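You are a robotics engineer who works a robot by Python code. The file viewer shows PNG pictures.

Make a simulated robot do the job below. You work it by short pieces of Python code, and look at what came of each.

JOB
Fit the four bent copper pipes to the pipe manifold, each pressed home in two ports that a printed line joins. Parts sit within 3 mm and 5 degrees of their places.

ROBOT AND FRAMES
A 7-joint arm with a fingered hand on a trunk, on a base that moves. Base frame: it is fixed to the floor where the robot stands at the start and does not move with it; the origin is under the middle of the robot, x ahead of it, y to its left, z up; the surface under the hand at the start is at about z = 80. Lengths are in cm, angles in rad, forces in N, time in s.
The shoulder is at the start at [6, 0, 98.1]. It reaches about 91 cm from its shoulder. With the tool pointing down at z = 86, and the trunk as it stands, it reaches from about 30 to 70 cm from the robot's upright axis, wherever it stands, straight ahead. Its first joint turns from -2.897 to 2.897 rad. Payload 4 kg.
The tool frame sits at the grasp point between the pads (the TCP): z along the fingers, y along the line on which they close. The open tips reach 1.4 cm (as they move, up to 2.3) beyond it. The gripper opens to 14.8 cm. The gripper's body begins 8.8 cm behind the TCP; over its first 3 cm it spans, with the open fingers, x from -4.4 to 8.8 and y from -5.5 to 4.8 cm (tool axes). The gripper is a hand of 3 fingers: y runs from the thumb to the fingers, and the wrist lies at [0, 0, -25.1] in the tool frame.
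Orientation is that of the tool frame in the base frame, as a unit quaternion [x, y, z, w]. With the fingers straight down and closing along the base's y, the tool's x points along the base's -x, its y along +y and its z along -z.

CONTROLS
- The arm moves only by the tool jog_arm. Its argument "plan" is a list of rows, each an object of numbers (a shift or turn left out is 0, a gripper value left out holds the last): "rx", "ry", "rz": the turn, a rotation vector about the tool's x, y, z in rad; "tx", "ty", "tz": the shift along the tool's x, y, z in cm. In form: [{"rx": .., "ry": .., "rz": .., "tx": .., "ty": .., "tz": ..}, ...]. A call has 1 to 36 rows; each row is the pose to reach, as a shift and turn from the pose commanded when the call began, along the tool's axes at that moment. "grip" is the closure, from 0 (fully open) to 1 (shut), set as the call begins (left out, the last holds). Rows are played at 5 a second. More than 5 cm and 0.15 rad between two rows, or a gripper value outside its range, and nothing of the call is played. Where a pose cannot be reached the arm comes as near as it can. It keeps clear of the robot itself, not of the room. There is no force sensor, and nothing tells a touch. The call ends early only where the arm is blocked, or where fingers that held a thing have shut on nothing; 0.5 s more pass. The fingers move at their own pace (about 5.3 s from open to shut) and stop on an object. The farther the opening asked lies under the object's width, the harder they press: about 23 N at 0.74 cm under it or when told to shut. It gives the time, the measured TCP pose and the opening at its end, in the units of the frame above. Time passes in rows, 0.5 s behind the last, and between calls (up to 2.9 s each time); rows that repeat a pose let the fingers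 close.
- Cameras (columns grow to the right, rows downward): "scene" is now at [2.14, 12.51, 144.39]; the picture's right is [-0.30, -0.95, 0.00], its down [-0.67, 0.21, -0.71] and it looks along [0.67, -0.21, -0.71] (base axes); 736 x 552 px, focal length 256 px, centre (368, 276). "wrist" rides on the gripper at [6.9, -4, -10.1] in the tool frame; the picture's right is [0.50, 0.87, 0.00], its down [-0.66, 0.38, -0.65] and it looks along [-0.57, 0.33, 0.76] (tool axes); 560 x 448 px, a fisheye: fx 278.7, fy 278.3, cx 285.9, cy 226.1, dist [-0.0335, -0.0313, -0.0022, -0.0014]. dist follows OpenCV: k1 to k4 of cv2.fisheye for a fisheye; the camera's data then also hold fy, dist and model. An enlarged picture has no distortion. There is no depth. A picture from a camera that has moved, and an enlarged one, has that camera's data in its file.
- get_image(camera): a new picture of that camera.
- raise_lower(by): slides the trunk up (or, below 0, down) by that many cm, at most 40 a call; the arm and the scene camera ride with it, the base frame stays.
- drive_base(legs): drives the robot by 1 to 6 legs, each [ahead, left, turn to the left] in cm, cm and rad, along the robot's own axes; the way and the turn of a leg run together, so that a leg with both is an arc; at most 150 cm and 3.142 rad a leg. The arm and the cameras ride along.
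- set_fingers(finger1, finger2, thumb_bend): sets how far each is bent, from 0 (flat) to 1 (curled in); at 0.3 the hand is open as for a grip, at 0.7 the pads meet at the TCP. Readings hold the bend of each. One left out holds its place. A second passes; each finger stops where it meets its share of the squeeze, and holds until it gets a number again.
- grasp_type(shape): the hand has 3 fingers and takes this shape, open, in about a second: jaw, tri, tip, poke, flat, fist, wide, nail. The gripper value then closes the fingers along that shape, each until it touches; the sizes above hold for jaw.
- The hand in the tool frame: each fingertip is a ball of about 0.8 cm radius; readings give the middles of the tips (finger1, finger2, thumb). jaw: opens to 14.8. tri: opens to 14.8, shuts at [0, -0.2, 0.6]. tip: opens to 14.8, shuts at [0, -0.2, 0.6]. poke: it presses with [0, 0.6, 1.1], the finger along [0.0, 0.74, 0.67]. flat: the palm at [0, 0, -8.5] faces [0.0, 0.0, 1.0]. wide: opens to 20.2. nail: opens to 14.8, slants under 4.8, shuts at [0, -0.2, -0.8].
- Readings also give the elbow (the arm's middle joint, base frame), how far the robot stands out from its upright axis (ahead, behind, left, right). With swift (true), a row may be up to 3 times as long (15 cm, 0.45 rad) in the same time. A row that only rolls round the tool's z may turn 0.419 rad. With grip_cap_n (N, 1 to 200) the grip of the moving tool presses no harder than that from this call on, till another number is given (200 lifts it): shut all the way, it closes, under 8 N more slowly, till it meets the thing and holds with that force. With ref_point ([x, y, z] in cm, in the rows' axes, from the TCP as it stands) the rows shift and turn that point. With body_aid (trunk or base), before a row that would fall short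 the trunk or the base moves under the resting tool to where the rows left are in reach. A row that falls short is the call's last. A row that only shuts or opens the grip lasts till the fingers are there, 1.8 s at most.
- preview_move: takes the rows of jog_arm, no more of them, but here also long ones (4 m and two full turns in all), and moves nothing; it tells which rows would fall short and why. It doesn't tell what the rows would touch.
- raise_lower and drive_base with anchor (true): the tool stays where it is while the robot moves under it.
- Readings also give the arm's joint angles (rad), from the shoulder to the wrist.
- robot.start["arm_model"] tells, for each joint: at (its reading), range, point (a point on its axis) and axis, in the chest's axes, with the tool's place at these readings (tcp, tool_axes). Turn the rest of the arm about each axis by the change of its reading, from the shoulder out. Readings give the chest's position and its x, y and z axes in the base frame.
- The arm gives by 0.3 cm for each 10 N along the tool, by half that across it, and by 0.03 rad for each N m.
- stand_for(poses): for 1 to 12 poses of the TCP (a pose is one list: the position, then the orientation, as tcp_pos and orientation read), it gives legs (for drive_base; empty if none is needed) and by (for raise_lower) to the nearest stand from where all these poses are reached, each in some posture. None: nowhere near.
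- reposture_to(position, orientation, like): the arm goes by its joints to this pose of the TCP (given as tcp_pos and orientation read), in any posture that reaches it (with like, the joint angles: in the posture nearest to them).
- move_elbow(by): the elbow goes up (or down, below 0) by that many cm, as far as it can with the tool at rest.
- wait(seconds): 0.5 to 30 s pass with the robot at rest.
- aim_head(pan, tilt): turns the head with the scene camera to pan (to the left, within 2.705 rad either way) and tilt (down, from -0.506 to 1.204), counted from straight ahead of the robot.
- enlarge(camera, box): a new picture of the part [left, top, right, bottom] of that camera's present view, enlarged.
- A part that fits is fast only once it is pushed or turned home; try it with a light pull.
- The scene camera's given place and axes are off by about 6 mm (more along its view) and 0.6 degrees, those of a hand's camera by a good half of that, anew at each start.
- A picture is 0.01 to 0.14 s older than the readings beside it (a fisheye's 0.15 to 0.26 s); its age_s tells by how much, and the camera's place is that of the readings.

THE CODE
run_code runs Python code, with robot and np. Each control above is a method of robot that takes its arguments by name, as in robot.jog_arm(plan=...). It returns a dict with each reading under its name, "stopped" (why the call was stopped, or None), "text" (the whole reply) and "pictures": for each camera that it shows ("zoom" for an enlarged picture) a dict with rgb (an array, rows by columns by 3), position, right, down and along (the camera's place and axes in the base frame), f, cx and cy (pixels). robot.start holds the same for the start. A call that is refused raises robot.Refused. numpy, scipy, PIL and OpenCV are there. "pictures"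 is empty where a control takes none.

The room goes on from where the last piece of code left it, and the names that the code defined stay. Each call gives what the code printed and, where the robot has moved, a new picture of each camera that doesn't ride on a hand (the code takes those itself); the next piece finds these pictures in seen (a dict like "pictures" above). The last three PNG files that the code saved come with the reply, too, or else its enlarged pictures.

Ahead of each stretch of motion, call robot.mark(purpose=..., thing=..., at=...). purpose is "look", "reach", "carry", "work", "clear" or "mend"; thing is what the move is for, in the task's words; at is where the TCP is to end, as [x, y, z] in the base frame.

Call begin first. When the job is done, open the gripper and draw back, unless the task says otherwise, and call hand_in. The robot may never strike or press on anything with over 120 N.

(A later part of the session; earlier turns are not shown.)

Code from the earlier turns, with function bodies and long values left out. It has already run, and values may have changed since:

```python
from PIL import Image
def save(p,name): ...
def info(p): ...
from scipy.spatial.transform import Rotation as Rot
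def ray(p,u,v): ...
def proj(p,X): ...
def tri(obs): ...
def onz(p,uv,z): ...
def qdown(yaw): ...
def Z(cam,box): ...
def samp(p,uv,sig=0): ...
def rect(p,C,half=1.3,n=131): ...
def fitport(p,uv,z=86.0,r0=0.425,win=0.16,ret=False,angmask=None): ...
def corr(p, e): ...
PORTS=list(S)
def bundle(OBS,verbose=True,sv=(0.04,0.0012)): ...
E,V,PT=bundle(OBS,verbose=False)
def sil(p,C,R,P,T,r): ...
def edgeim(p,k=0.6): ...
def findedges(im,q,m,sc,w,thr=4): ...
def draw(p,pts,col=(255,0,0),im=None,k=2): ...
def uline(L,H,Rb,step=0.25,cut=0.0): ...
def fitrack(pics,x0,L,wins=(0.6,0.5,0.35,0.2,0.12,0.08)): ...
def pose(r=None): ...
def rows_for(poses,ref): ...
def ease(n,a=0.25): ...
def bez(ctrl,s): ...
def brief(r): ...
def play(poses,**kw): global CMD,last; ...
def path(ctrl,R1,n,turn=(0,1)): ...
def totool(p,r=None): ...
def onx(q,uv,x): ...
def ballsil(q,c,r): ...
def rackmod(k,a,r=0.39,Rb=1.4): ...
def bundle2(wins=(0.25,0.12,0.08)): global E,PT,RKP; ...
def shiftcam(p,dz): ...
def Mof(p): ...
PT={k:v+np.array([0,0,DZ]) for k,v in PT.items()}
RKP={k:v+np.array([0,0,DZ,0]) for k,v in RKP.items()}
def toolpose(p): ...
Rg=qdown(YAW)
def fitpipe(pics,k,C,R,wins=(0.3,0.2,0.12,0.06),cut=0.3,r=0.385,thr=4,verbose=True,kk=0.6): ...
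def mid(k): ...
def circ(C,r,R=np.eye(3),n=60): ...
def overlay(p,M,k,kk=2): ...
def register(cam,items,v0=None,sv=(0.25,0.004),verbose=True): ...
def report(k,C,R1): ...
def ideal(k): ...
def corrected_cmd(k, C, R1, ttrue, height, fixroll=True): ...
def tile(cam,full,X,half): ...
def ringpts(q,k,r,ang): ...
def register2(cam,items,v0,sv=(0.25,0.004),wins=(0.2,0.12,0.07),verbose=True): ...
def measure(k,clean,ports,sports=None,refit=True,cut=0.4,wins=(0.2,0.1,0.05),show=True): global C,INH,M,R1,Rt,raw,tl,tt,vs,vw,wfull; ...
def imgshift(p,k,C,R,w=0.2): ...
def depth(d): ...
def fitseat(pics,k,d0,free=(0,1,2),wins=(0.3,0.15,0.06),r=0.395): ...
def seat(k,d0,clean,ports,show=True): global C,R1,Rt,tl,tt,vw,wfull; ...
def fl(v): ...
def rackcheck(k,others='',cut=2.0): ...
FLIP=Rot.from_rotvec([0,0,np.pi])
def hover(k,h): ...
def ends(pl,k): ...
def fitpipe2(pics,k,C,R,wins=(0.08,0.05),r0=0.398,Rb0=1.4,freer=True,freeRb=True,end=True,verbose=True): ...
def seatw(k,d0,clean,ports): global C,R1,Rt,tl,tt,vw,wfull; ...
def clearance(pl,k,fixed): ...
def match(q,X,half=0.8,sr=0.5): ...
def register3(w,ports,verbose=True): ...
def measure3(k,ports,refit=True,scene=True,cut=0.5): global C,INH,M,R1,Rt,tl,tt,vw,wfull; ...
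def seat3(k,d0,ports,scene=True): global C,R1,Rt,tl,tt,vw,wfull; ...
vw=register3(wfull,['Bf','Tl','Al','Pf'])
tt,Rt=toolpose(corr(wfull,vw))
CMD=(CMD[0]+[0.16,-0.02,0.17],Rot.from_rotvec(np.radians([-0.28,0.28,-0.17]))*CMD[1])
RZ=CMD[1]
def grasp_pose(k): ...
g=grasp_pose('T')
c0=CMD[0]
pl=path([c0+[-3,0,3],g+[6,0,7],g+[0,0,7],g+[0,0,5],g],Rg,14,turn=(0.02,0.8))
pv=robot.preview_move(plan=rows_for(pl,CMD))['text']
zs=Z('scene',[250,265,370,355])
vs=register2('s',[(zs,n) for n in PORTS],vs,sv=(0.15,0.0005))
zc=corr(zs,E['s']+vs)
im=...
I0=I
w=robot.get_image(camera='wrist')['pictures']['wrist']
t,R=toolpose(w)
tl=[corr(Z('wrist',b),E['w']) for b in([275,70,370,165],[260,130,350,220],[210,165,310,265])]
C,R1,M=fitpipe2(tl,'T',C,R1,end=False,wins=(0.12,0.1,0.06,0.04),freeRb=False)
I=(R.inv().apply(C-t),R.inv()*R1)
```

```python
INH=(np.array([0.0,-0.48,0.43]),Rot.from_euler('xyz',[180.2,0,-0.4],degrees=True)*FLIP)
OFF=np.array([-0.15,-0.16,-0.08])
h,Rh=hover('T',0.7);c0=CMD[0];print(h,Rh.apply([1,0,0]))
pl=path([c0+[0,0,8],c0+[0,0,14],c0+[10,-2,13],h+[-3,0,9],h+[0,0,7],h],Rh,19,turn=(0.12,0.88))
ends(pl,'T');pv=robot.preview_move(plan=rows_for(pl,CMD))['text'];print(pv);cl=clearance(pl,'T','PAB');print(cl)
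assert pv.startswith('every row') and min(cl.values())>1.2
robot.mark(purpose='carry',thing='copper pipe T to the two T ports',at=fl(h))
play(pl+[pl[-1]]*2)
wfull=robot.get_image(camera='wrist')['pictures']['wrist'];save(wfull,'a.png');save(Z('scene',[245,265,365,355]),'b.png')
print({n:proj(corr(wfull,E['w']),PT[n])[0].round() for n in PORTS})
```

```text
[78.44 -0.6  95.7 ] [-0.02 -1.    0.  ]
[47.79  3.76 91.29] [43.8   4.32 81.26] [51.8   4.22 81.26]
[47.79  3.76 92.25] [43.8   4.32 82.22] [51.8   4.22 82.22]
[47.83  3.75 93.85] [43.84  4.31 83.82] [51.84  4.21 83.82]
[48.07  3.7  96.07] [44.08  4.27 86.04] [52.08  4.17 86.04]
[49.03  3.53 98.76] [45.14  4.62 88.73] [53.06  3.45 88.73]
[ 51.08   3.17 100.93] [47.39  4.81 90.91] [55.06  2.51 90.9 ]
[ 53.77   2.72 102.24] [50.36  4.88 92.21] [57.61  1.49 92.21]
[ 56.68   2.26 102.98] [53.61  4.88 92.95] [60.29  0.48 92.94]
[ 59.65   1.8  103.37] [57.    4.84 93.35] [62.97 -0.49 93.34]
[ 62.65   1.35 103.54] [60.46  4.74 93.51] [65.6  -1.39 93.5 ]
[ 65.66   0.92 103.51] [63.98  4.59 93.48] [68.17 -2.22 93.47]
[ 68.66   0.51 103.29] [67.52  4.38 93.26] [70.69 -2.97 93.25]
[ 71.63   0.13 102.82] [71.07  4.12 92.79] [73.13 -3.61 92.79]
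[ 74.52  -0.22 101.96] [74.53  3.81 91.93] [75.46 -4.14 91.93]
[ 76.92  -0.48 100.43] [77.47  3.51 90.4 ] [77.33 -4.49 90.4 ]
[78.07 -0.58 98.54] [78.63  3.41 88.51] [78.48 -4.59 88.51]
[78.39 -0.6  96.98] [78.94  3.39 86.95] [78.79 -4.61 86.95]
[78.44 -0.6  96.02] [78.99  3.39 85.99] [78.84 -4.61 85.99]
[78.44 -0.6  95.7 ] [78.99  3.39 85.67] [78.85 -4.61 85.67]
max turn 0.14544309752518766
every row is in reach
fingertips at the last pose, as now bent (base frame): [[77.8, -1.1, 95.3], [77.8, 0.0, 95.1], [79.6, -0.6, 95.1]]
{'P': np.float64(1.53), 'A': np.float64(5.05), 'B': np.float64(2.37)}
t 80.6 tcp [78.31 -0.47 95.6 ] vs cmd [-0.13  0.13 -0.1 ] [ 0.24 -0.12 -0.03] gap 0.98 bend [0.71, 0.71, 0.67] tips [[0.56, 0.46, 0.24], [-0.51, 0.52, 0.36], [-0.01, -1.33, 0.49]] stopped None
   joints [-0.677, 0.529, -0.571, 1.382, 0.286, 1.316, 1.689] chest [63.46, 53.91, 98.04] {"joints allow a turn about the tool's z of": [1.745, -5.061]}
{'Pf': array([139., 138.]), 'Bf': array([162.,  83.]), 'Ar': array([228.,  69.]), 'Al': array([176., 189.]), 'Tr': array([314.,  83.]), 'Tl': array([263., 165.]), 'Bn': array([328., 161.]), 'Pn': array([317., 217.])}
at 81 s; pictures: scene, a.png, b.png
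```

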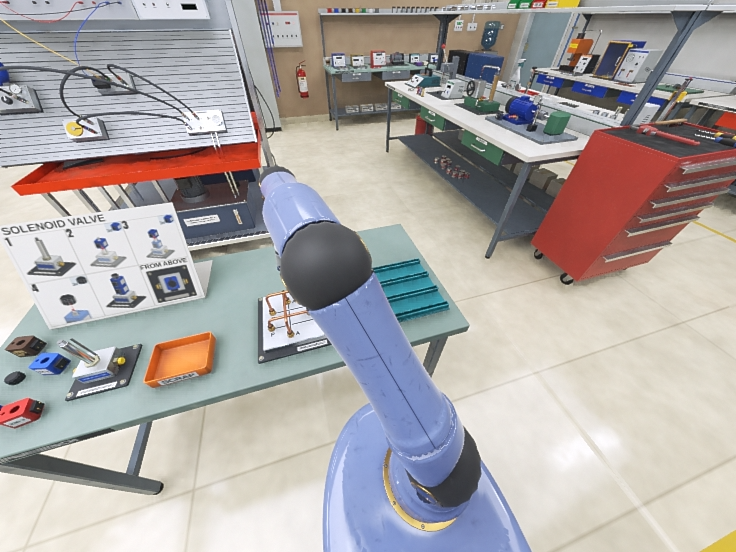

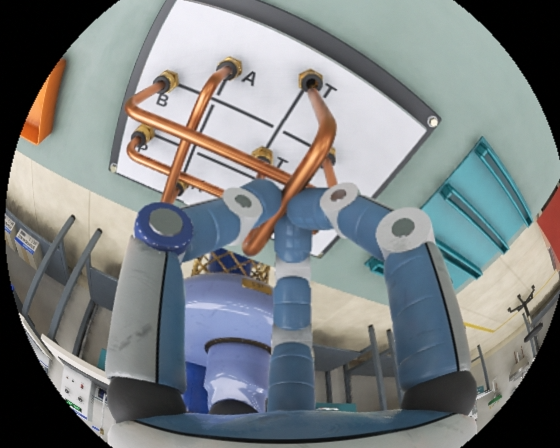

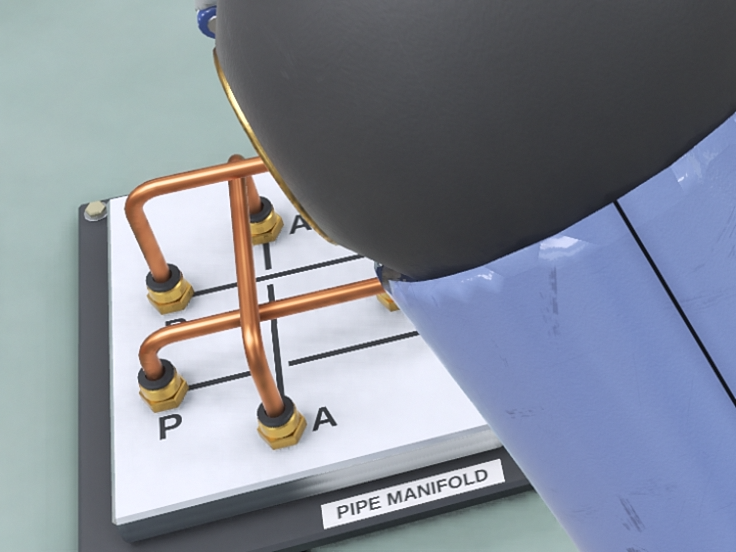

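```python
TP=['Tr','Tl','Ar','Bf','Pf']
INH0=INH
measure3('T',TP,scene=False)
tl=[corr(Z('wrist',b),E['w']+vw) for b in([275,62,370,157],[260,130,350,220],[205,145,320,260])]
C2,R2,M2=fitpipe2(tl,'T',C,R1,freeRb=False,wins=(0.12,0.08,0.05))
Image.fromarray(overlay(tl[2],M2,'T')).save('b.png');Image.fromarray(overlay(tl[0],M2,'T')).save('c.png')
```

```text
view [-0.04 -0.25 -0.1 ] [ 0.31  0.11 -0.08] [('LTl', [0.001, 0.001]), ('LTr', [0.0, 0.004]), ('LAr', [0.005, 0.001]), ('gBT', [0.01, 0.007])] [('Tri', 42, 0.003), ('Tro', 13, 0.012), ('Ari', 22, 0.003), ('Aro', 8, 0.016), ('Bfi', 32, 0.006), ('Bfo', 10, 0.003), ('Pfi', 37, 0.004), ('Pfo', 9, 0.012)]
 as held before:
   Tl [0.119, 0.181, 0.668]
   Tr [0.113, 0.181, 0.591]
pipe T [78.84 -0.73 95.14] euler xyz [ 1.62 -2.23 89.18] [(193, 0.004), (56, 0.006), (37, 0.007)]
   Tl [-0.206, 0.421, 0.817]
   Tr [-0.176, 0.426, 0.505]
fit2 [78.85 -0.73 95.14] [ 1.61 -2.25  0.25] [0.388, 1.38] n 379 ends [9] med 0.0027
   Tl [-0.202, 0.421, 0.816]
   Tr [-0.172, 0.426, 0.5]
   in hand was [ 0.   -0.48  0.43] [179.8   0.  179.6] fit [ 0.05 -0.47  0.41] [-178.44    1.71  179.34]
   off ideal [ 1.61 -2.25  0.25] tool true [78.38 -0.67 95.55] true-cmd [-0.06 -0.07 -0.15]
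fit2 [78.83 -0.71 95.11] [ 2.02 -2.51  0.16] [0.396, 1.4] n 498 ends [22, 6] med 0.0022
   Tl [-0.277, 0.482, 0.813]
   Tr [-0.261, 0.489, 0.463]
at 81 s; pictures: a.png, b.png, c.png
```

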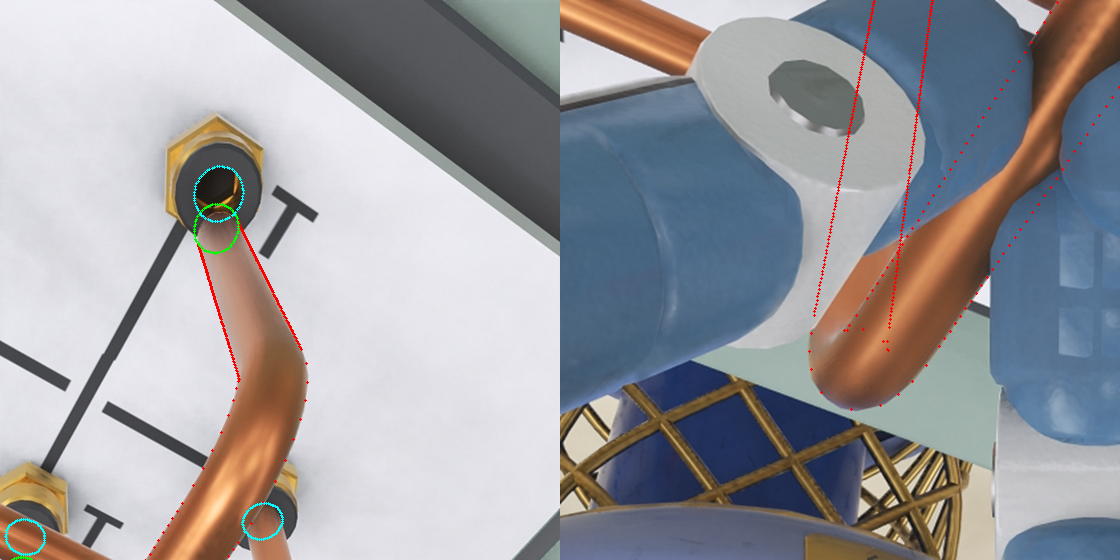

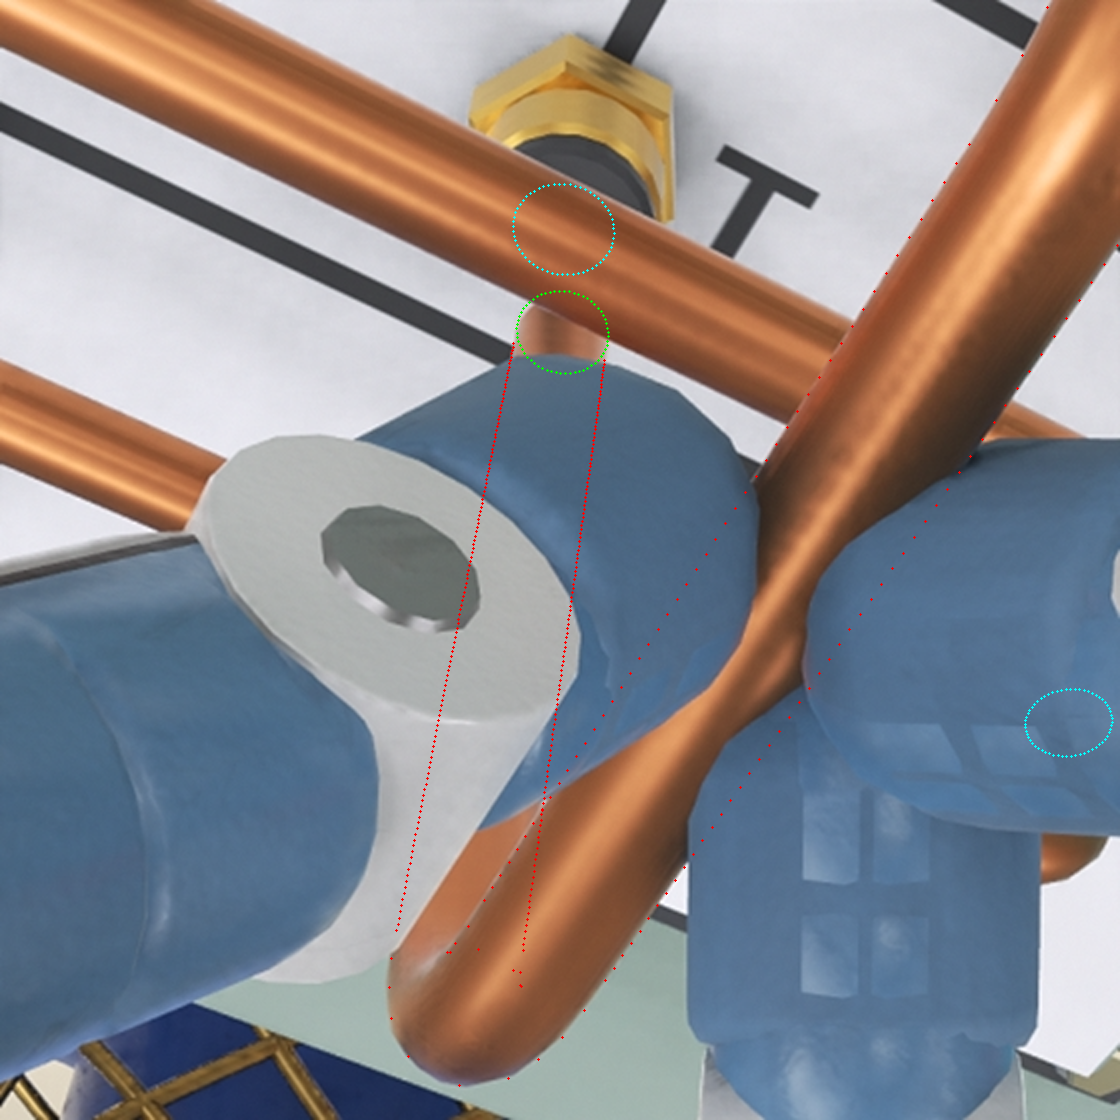

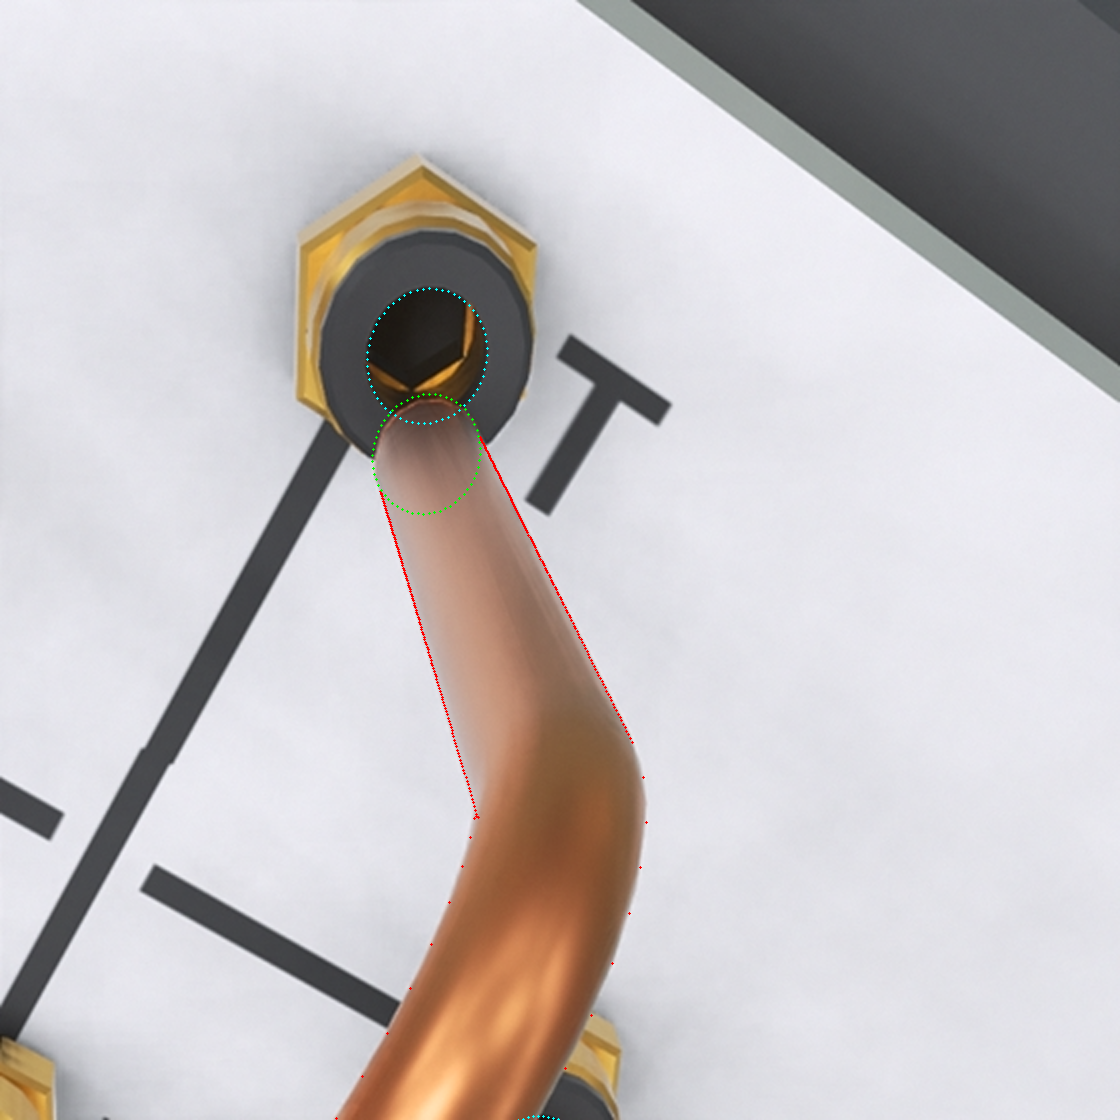

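```python
C,R1=C2,R2;INH=(Rt.inv().apply(C-tt),Rt.inv()*R1)
nx=corrected_cmd('T',C,R1,tt,0.3)
play(path([nx[0]],nx[1],3)+[nx]*3)
def measureT():
    global INH,vw,C,R1,M,tt,Rt,tl,wfull
    wfull=robot.get_image(camera='wrist')['pictures']['wrist'];vw=register3(wfull,TP)
    tt,Rt=toolpose(corr(wfull,vw));C=tt+Rt.apply(INH[0]);R1=Rt*INH[1];print(' as held before:');report('T',C,R1)
    tl=[corr(Z('wrist',b),E['w']+vw) for b in([275,62,370,157],[260,130,350,220],[205,145,320,260])]
    C,R1,M=fitpipe2(tl,'T',C,R1,freeRb=False,wins=(0.1,0.06,0.04));I2=(Rt.inv().apply(C-tt),Rt.inv()*R1)
    print('   in hand was',INH[0],INH[1].as_euler('xyz',degrees=True),'fit',I2[0],I2[1].as_euler('xyz',degrees=True),'true-cmd',tt-CMD[0]);INH=I2
    Image.fromarray(np.hstack([overlay(tl[0],M,'T',1),overlay(tl[2],M,'T',1)])).save('a.png');Image.fromarray(np.hstack([tl[0]['rgb'],tl[2]['rgb']])).save('b.png');save(wfull,'c.png')
measureT()
```

```text
shift [-0.08 -0.04 -0.34] turn [-2.54 -1.98 -0.16]
t 81.9 tcp [78.21 -0.58 95.33] vs cmd [-0.15  0.06 -0.03] [ 0.4  -0.3   0.15] gap 0.98 bend [0.71, 0.71, 0.67] tips [[0.56, 0.46, 0.24], [-0.51, 0.52, 0.36], [-0.01, -1.33, 0.49]] stopped None
   joints [-0.677, 0.49, -0.567, 1.454, 0.304, 1.234, 1.669] chest [63.46, 53.91, 98.04] {"joints allow a turn about the tool's z of": [1.745, -5.061]}
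view [-0.12 -0.36 -0.07] [ 0.2  -0.03 -0.04] [('LAr', [0.005, 0.005]), ('gBT', [0.001, 0.004])] [('Tri', 27, 0.003), ('Tro', 10, 0.018), ('Ari', 23, 0.002), ('Aro', 7, 0.013), ('Bfi', 33, 0.007), ('Bfo', 12, 0.006), ('Pfi', 35, 0.003), ('Pfo', 12, 0.006)]
 as held before:
   Tl [-0.022, -0.014, 0.268]
   Tr [-0.008, -0.015, 0.273]
fit2 [78.71 -0.78 94.76] [-0.17 -0.09  0.03] [0.395, 1.4] n 451 ends [23] med 0.0023
   Tl [-0.03, 0.011, 0.27]
   Tr [-0.025, 0.01, 0.257]
   in hand was [ 0.03 -0.45  0.44] [-178.03    1.96  179.44] fit [ 0.03 -0.45  0.44] [-177.95    2.09  179.51] true-cmd [-0.12 -0.08 -0.18]
at 82 s; pictures: scene, a.png, b.png, c.png
```

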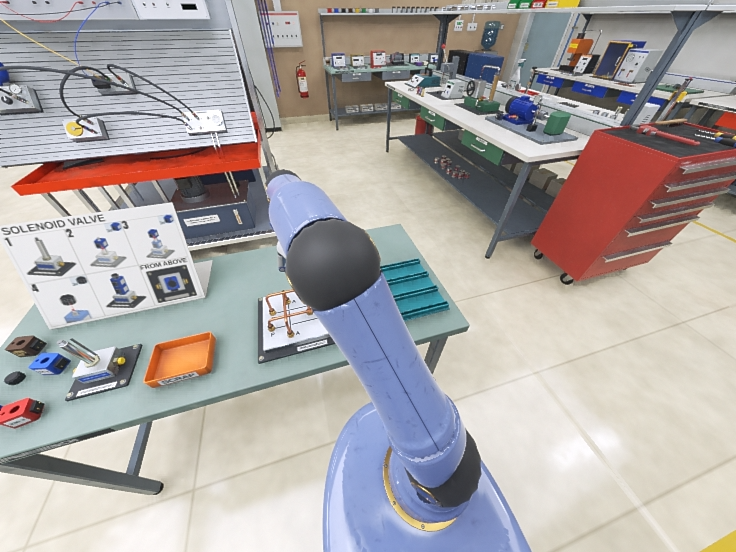

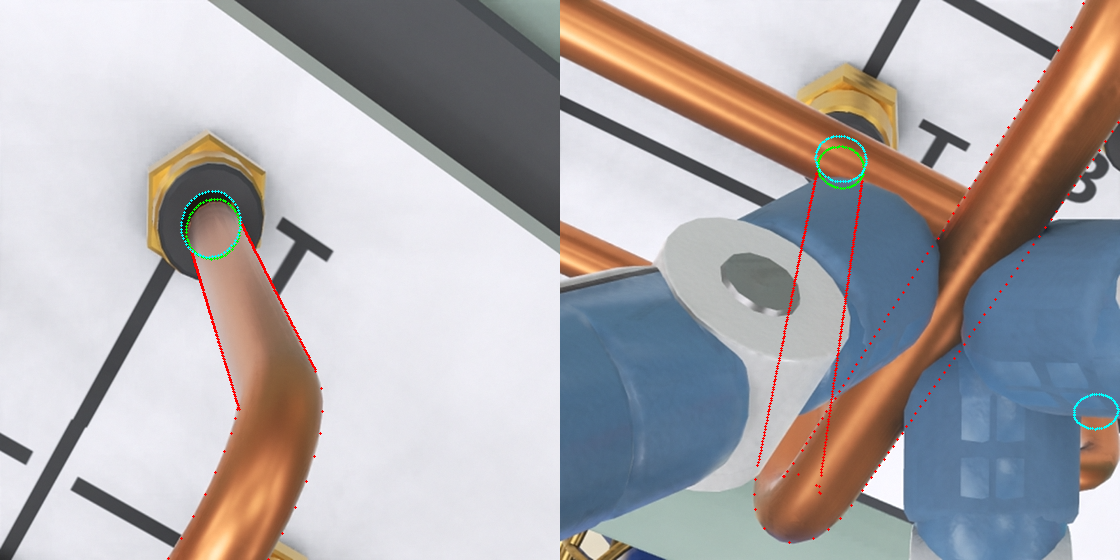

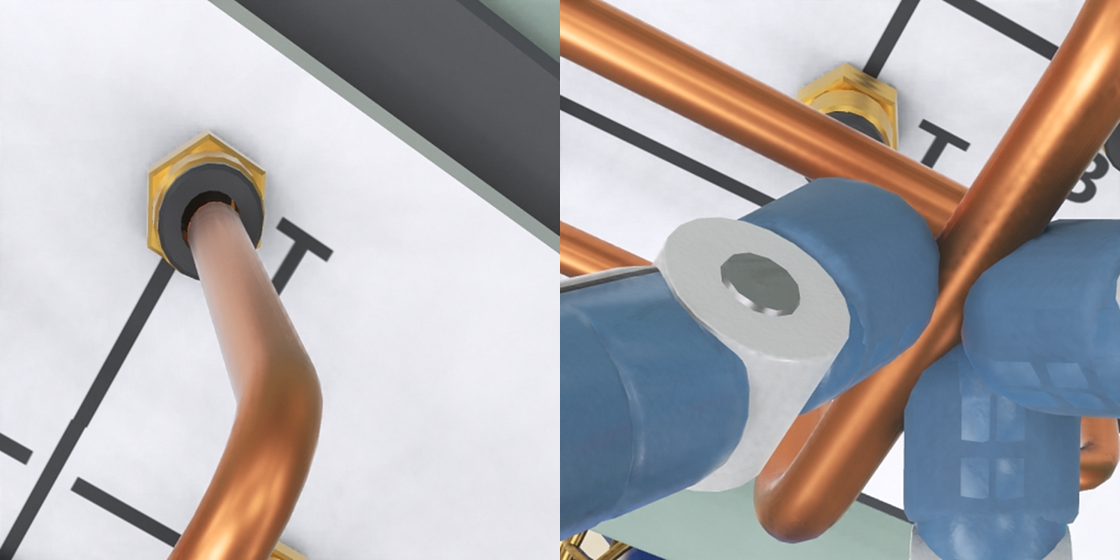

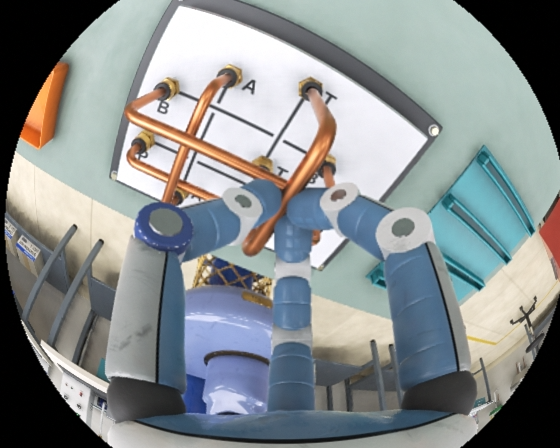

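```python
CZ=CMD[0]+[0.01,0,-0.265];RZ=CMD[1]
robot.mark(purpose='work',thing='press copper pipe T home in the T ports',at=fl(depth(1.8)[0]))
play([depth(d) for d in(-0.05,0.25,0.6,0.9,0.9)])
measureT()
```

```text
t 83.1 tcp [78.16 -0.58 94.21] vs cmd [-0.21  0.06  0.01] [ 0.4  -0.3   0.23] gap 0.98 bend [0.71, 0.71, 0.67] tips [[0.56, 0.46, 0.24], [-0.51, 0.52, 0.36], [-0.01, -1.33, 0.49]] stopped None
   joints [-0.675, 0.501, -0.564, 1.473, 0.311, 1.206, 1.663] chest [63.46, 53.91, 98.04] {"joints allow a turn about the tool's z of": [1.745, -5.061]}
view [ 0.11 -0.28 -0.13] [ 0.3   0.01 -0.04] [('LTl', [0.003, 0.002]), ('LAr', [0.005, 0.006]), ('gBT', [0.002, 0.003])] [('Tri', 24, 0.003), ('Tro', 11, 0.019), ('Ari', 29, 0.003), ('Aro', 7, 0.013), ('Bfi', 33, 0.004), ('Bfo', 13, 0.006), ('Pfi', 35, 0.003), ('Pfo', 11, 0.009)]
 as held before:
   Tl [-0.019, -0.023, -0.777]
   Tr [-0.013, -0.023, -0.8]
fit2 [78.74 -0.83 93.68] [ 0.17 -0.58 -0.04] [0.395, 1.4] n 429 ends [22] med 0.0036
   Tl [-0.052, 0.042, -0.767]
   Tr [-0.059, 0.042, -0.848]
   in hand was [ 0.03 -0.45  0.44] [-177.95    2.09  179.51] fit [ 0.03 -0.45  0.46] [-177.72    2.5   179.62] true-cmd [-0.1  -0.13 -0.07]
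at 83 s; pictures: scene, a.png, b.png, c.png
```

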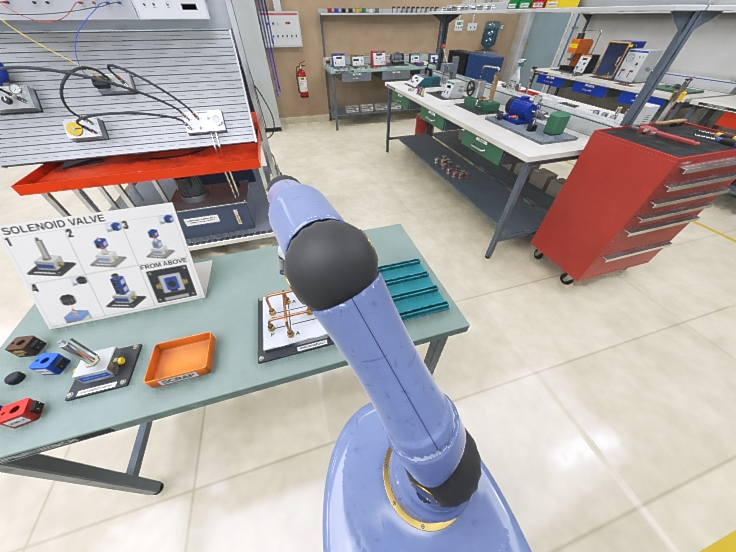

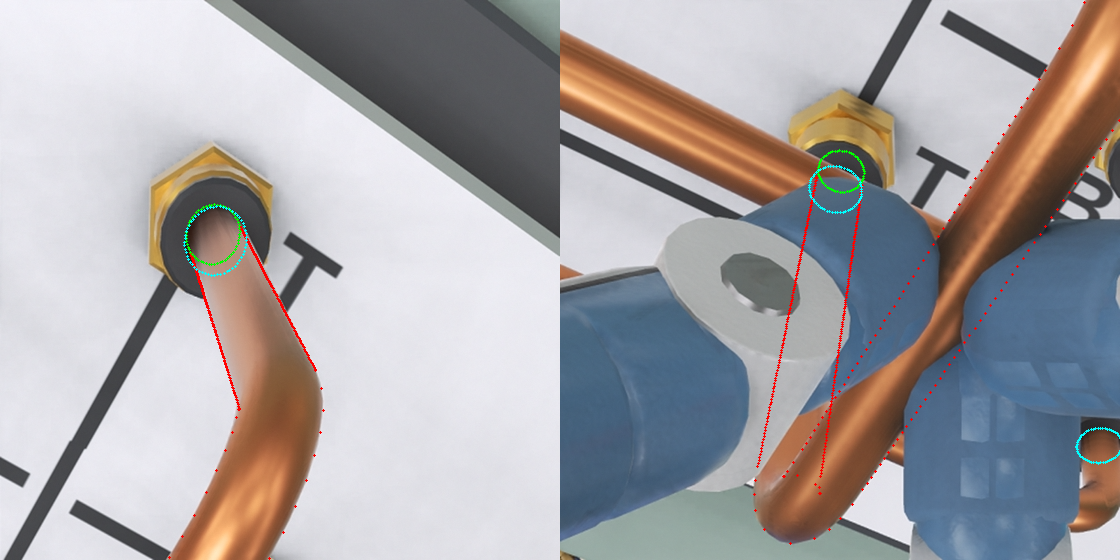

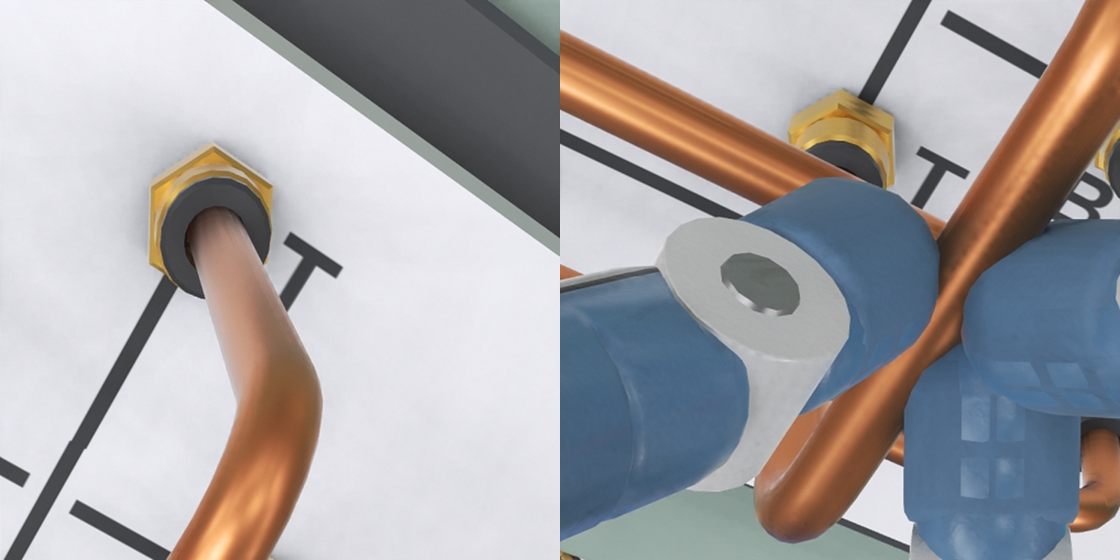

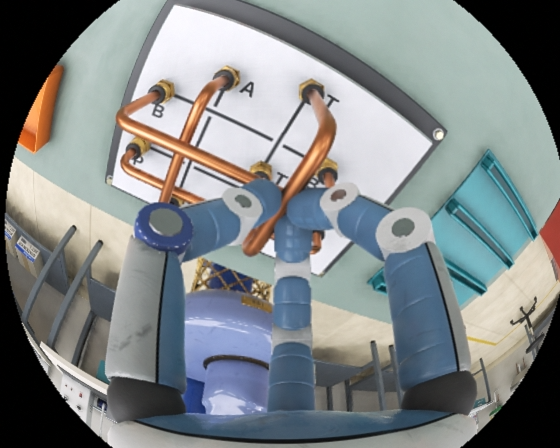

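```python
def seatT(d0):
    global wfull,vw,tt,Rt,tl,C,R1
    wfull=robot.get_image(camera='wrist')['pictures']['wrist'];vw=register3(wfull,TP,False);tt,Rt=toolpose(corr(wfull,vw))
    tl=[corr(Z('wrist',b),E['w']+vw) for b in([275,62,370,157],[260,130,350,220],[205,145,320,260])]
    xw,Mw=fitseat(tl,'T',d0,free=range(6),r=0.394,wins=(0.15,0.1,0.05));C=Mw[0]
    fitseat(tl,'T',d0,free=(0,),r=0.394,wins=(0.15,0.1,0.05))
    print('  tool true',tt,'true-cmd',tt-CMD[0],'bar in tool',Rt.inv().apply(C-tt))
    Image.fromarray(np.hstack([overlay(tl[0],Mw,'T',1),overlay(tl[2],Mw,'T',1)])).save('a.png');save(wfull,'c.png')
CZ=CZ+[0.02,0.03,0]
play([depth(d) for d in(1.2,1.55,1.9,2.15,2.25,2.25,2.25)])
seatT(1.75)
```

```text
t 84.5 tcp [78.32 -0.42 93.13] vs cmd [-0.07  0.19  0.28] [ 0.24 -0.46  0.32] gap 0.99 bend [0.71, 0.71, 0.66] tips [[0.56, 0.46, 0.24], [-0.51, 0.52, 0.36], [-0.01, -1.33, 0.49]] stopped None
   joints [-0.675, 0.508, -0.559, 1.497, 0.318, 1.175, 1.658] chest [63.45, 53.97, 98.05] {"joints allow a turn about the tool's z of": [1.745, -5.061]}
  seat T depth 1.767 pitch 0.03 roll -0.17 dx 0.023 dy -0.013 yaw 0.23 n 230 med 0.005
  seat T depth 1.791 pitch 0.00 roll 0.00 dx 0.000 dy 0.000 yaw 0.00 n 229 med 0.008
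  tool true [78.29 -0.72 93.02] true-cmd [-0.1  -0.12  0.18] bar in tool [ 0.03 -0.47  0.32]
at 85 s; pictures: scene, a.png, c.png
```

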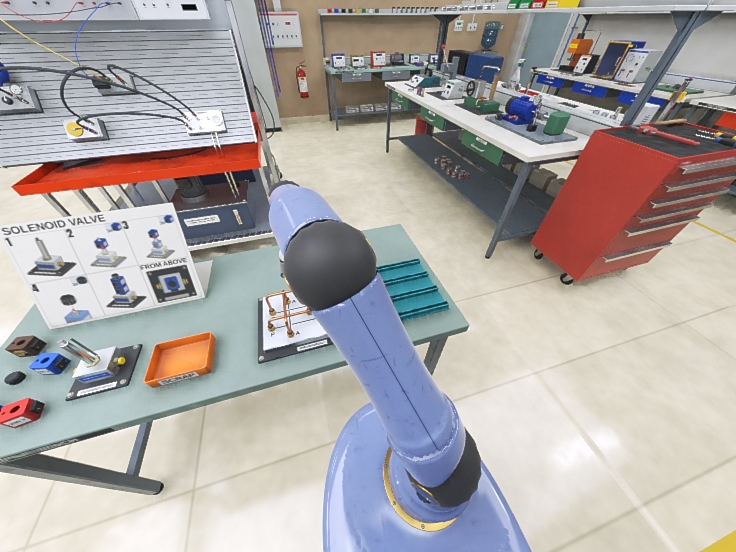

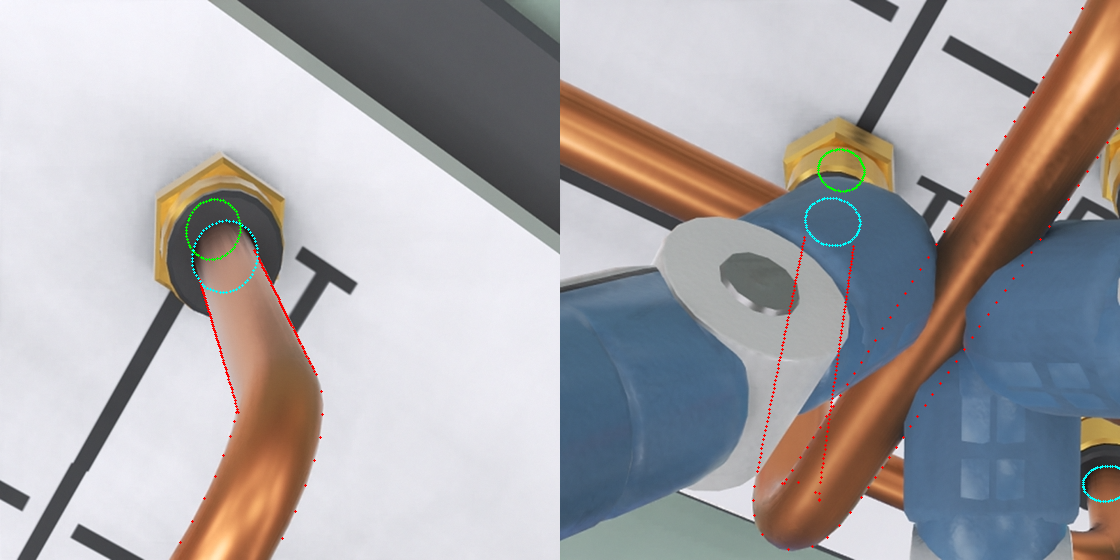

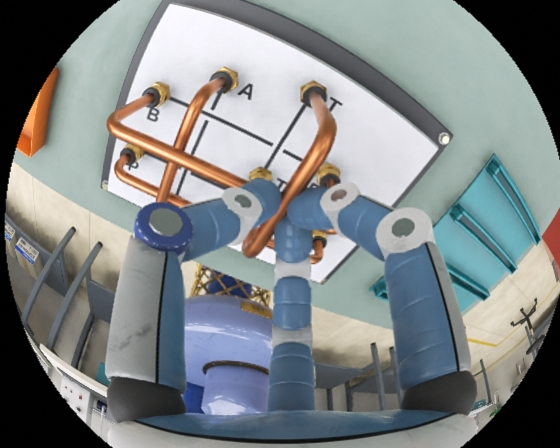

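```python
robot.mark(purpose='work',thing='light pull on copper pipe T to check that it holds',at=fl(depth(1.58)[0]))
play([depth(d) for d in(1.9,1.68,1.58,1.58,1.58)])
seatT(1.7)
```

```text
t 85.6 tcp [78.15 -0.5  93.32] vs cmd [-0.24  0.11 -0.2 ] [ 0.32 -0.38  0.32] gap 0.98 bend [0.71, 0.71, 0.67] tips [[0.59, 0.36, 0.19], [-0.51, 0.52, 0.36], [-0.01, -1.33, 0.49]] stopped None
   joints [-0.675, 0.504, -0.559, 1.492, 0.312, 1.183, 1.662] chest [63.46, 53.9, 98.03] {"joints allow a turn about the tool's z of": [1.745, -5.061]}
  seat T depth 1.792 pitch -0.11 roll -0.18 dx 0.016 dy 0.009 yaw 0.25 n 223 med 0.005
  seat T depth 1.795 pitch 0.00 roll 0.00 dx 0.000 dy 0.000 yaw 0.00 n 217 med 0.010
  tool true [78.29 -0.72 93.18] true-cmd [-0.1  -0.11 -0.34] bar in tool [ 0.03 -0.45  0.5 ]
at 86 s; pictures: scene, a.png, c.png
```

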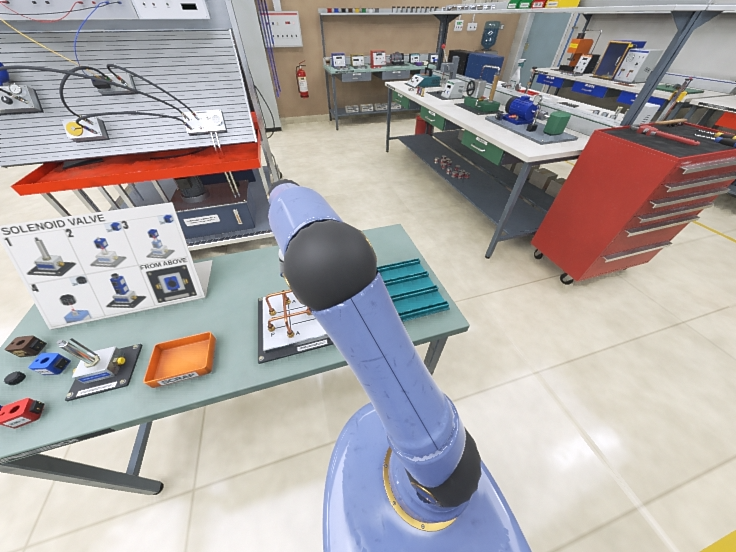

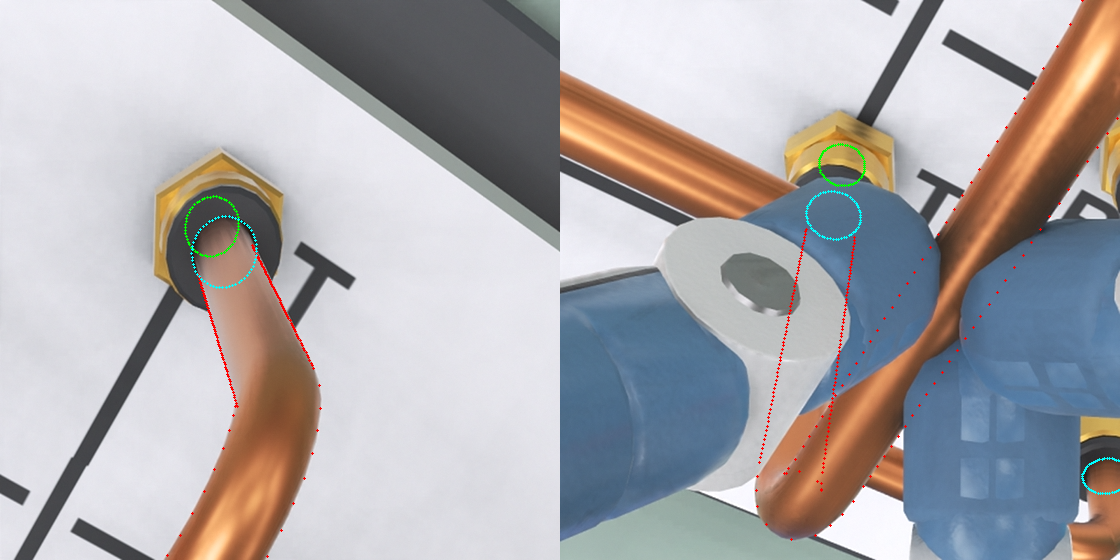

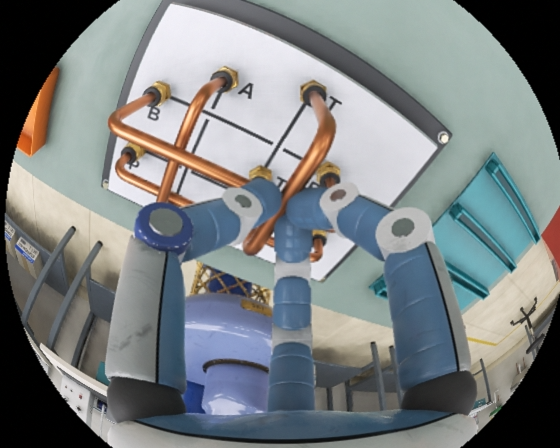

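```python
c0=depth(1.8)[0];end=np.array([62,11,111.])
robot.mark(purpose='clear',thing='copper pipe T and the pipe manifold',at=fl(end))
P=bez([c0,c0+[0,0,10],c0+[-3,2,16],end],ease(16,0.35))
pl=[(c0,RZ)]*4+[(p,RZ) for p in P]
pv=robot.preview_move(plan=rows_for(pl,CMD))['text'];print(pv);assert pv.startswith('every row')
play(pl,grip=0.0)
zs=Z('scene',[250,262,370,352]);vs=register2('s',[(zs,n) for n in PORTS],vs,sv=(0.15,0.0005),verbose=False)
zc=corr(zs,E['s']+vs)
wfull=robot.get_image(camera='wrist')['pictures']['wrist'];save(wfull,'c.png')
for k in 'PABT':
    x,Ms=fitseat([zc],k,1.75,free=(0,1) if k in 'PB' else (0,2),r=0.385)
save(zs,'a.png');save(tile('wrist',wfull,np.array([81,2,87.]),70),'b.png')
```

```text
every row is in reach
fingertips at the last pose, as now bent (base frame): [[61.4, 10.4, 110.6], [61.3, 11.5, 110.5], [63.1, 10.9, 110.4]]
t 89.9 tcp [ 61.81  11.04 110.84] vs cmd [-0.19  0.04 -0.16] [ 0.24 -0.46  0.32] gap 14.68 bend [0.3, 0.3, 0.31] tips [[7.12, 4.1, 0.57], [-7.03, 4.06, 0.64], [-0.04, -8.34, 0.57]] stopped None
   joints [-0.588, 0.003, -0.661, 1.552, 0.044, 1.552, 1.522] chest [63.46, 53.92, 98.04] {"joints allow a turn about the tool's z of": [1.396, -4.538]}
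  seat P depth 1.774 pitch 0.07 roll 0.00 dx 0.000 dy 0.000 yaw 0.00 n 247 med 0.009
  seat A depth 1.796 pitch 0.00 roll 0.02 dx 0.000 dy 0.000 yaw 0.00 n 201 med 0.016
  seat B depth 1.769 pitch 0.08 roll 0.00 dx 0.000 dy 0.000 yaw 0.00 n 368 med 0.009
  seat T depth 1.808 pitch 0.00 roll -0.09 dx 0.000 dy 0.000 yaw 0.00 n 255 med 0.014
at 90 s; pictures: scene, c.png, a.png, b.png
```

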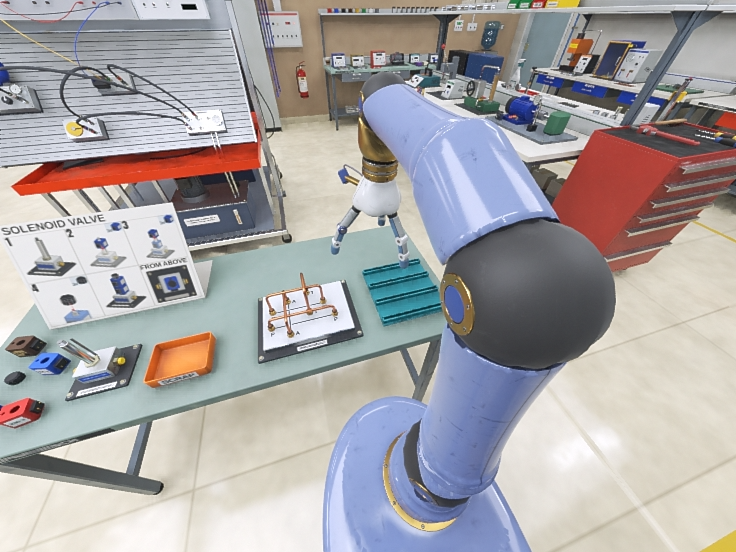

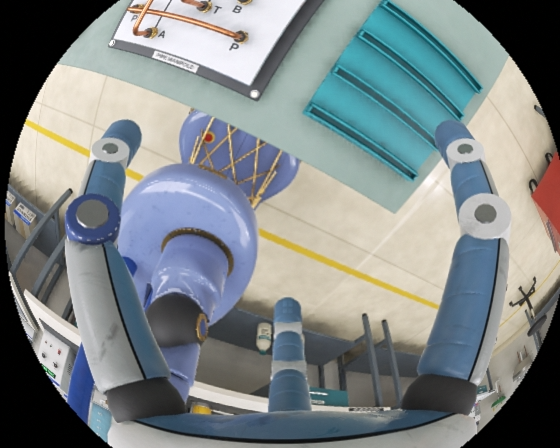

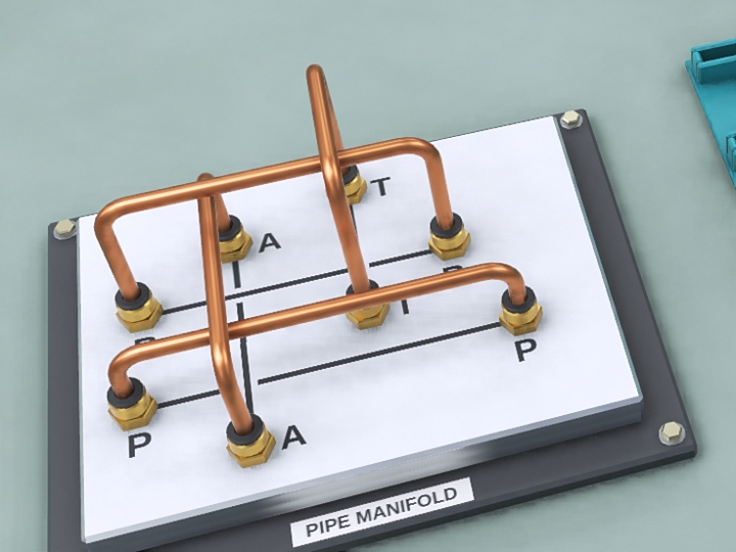

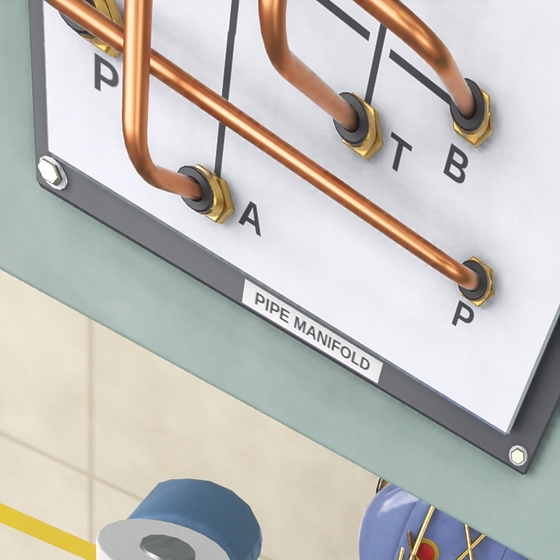

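Request:
hand_in()

```text
Handed in.
```

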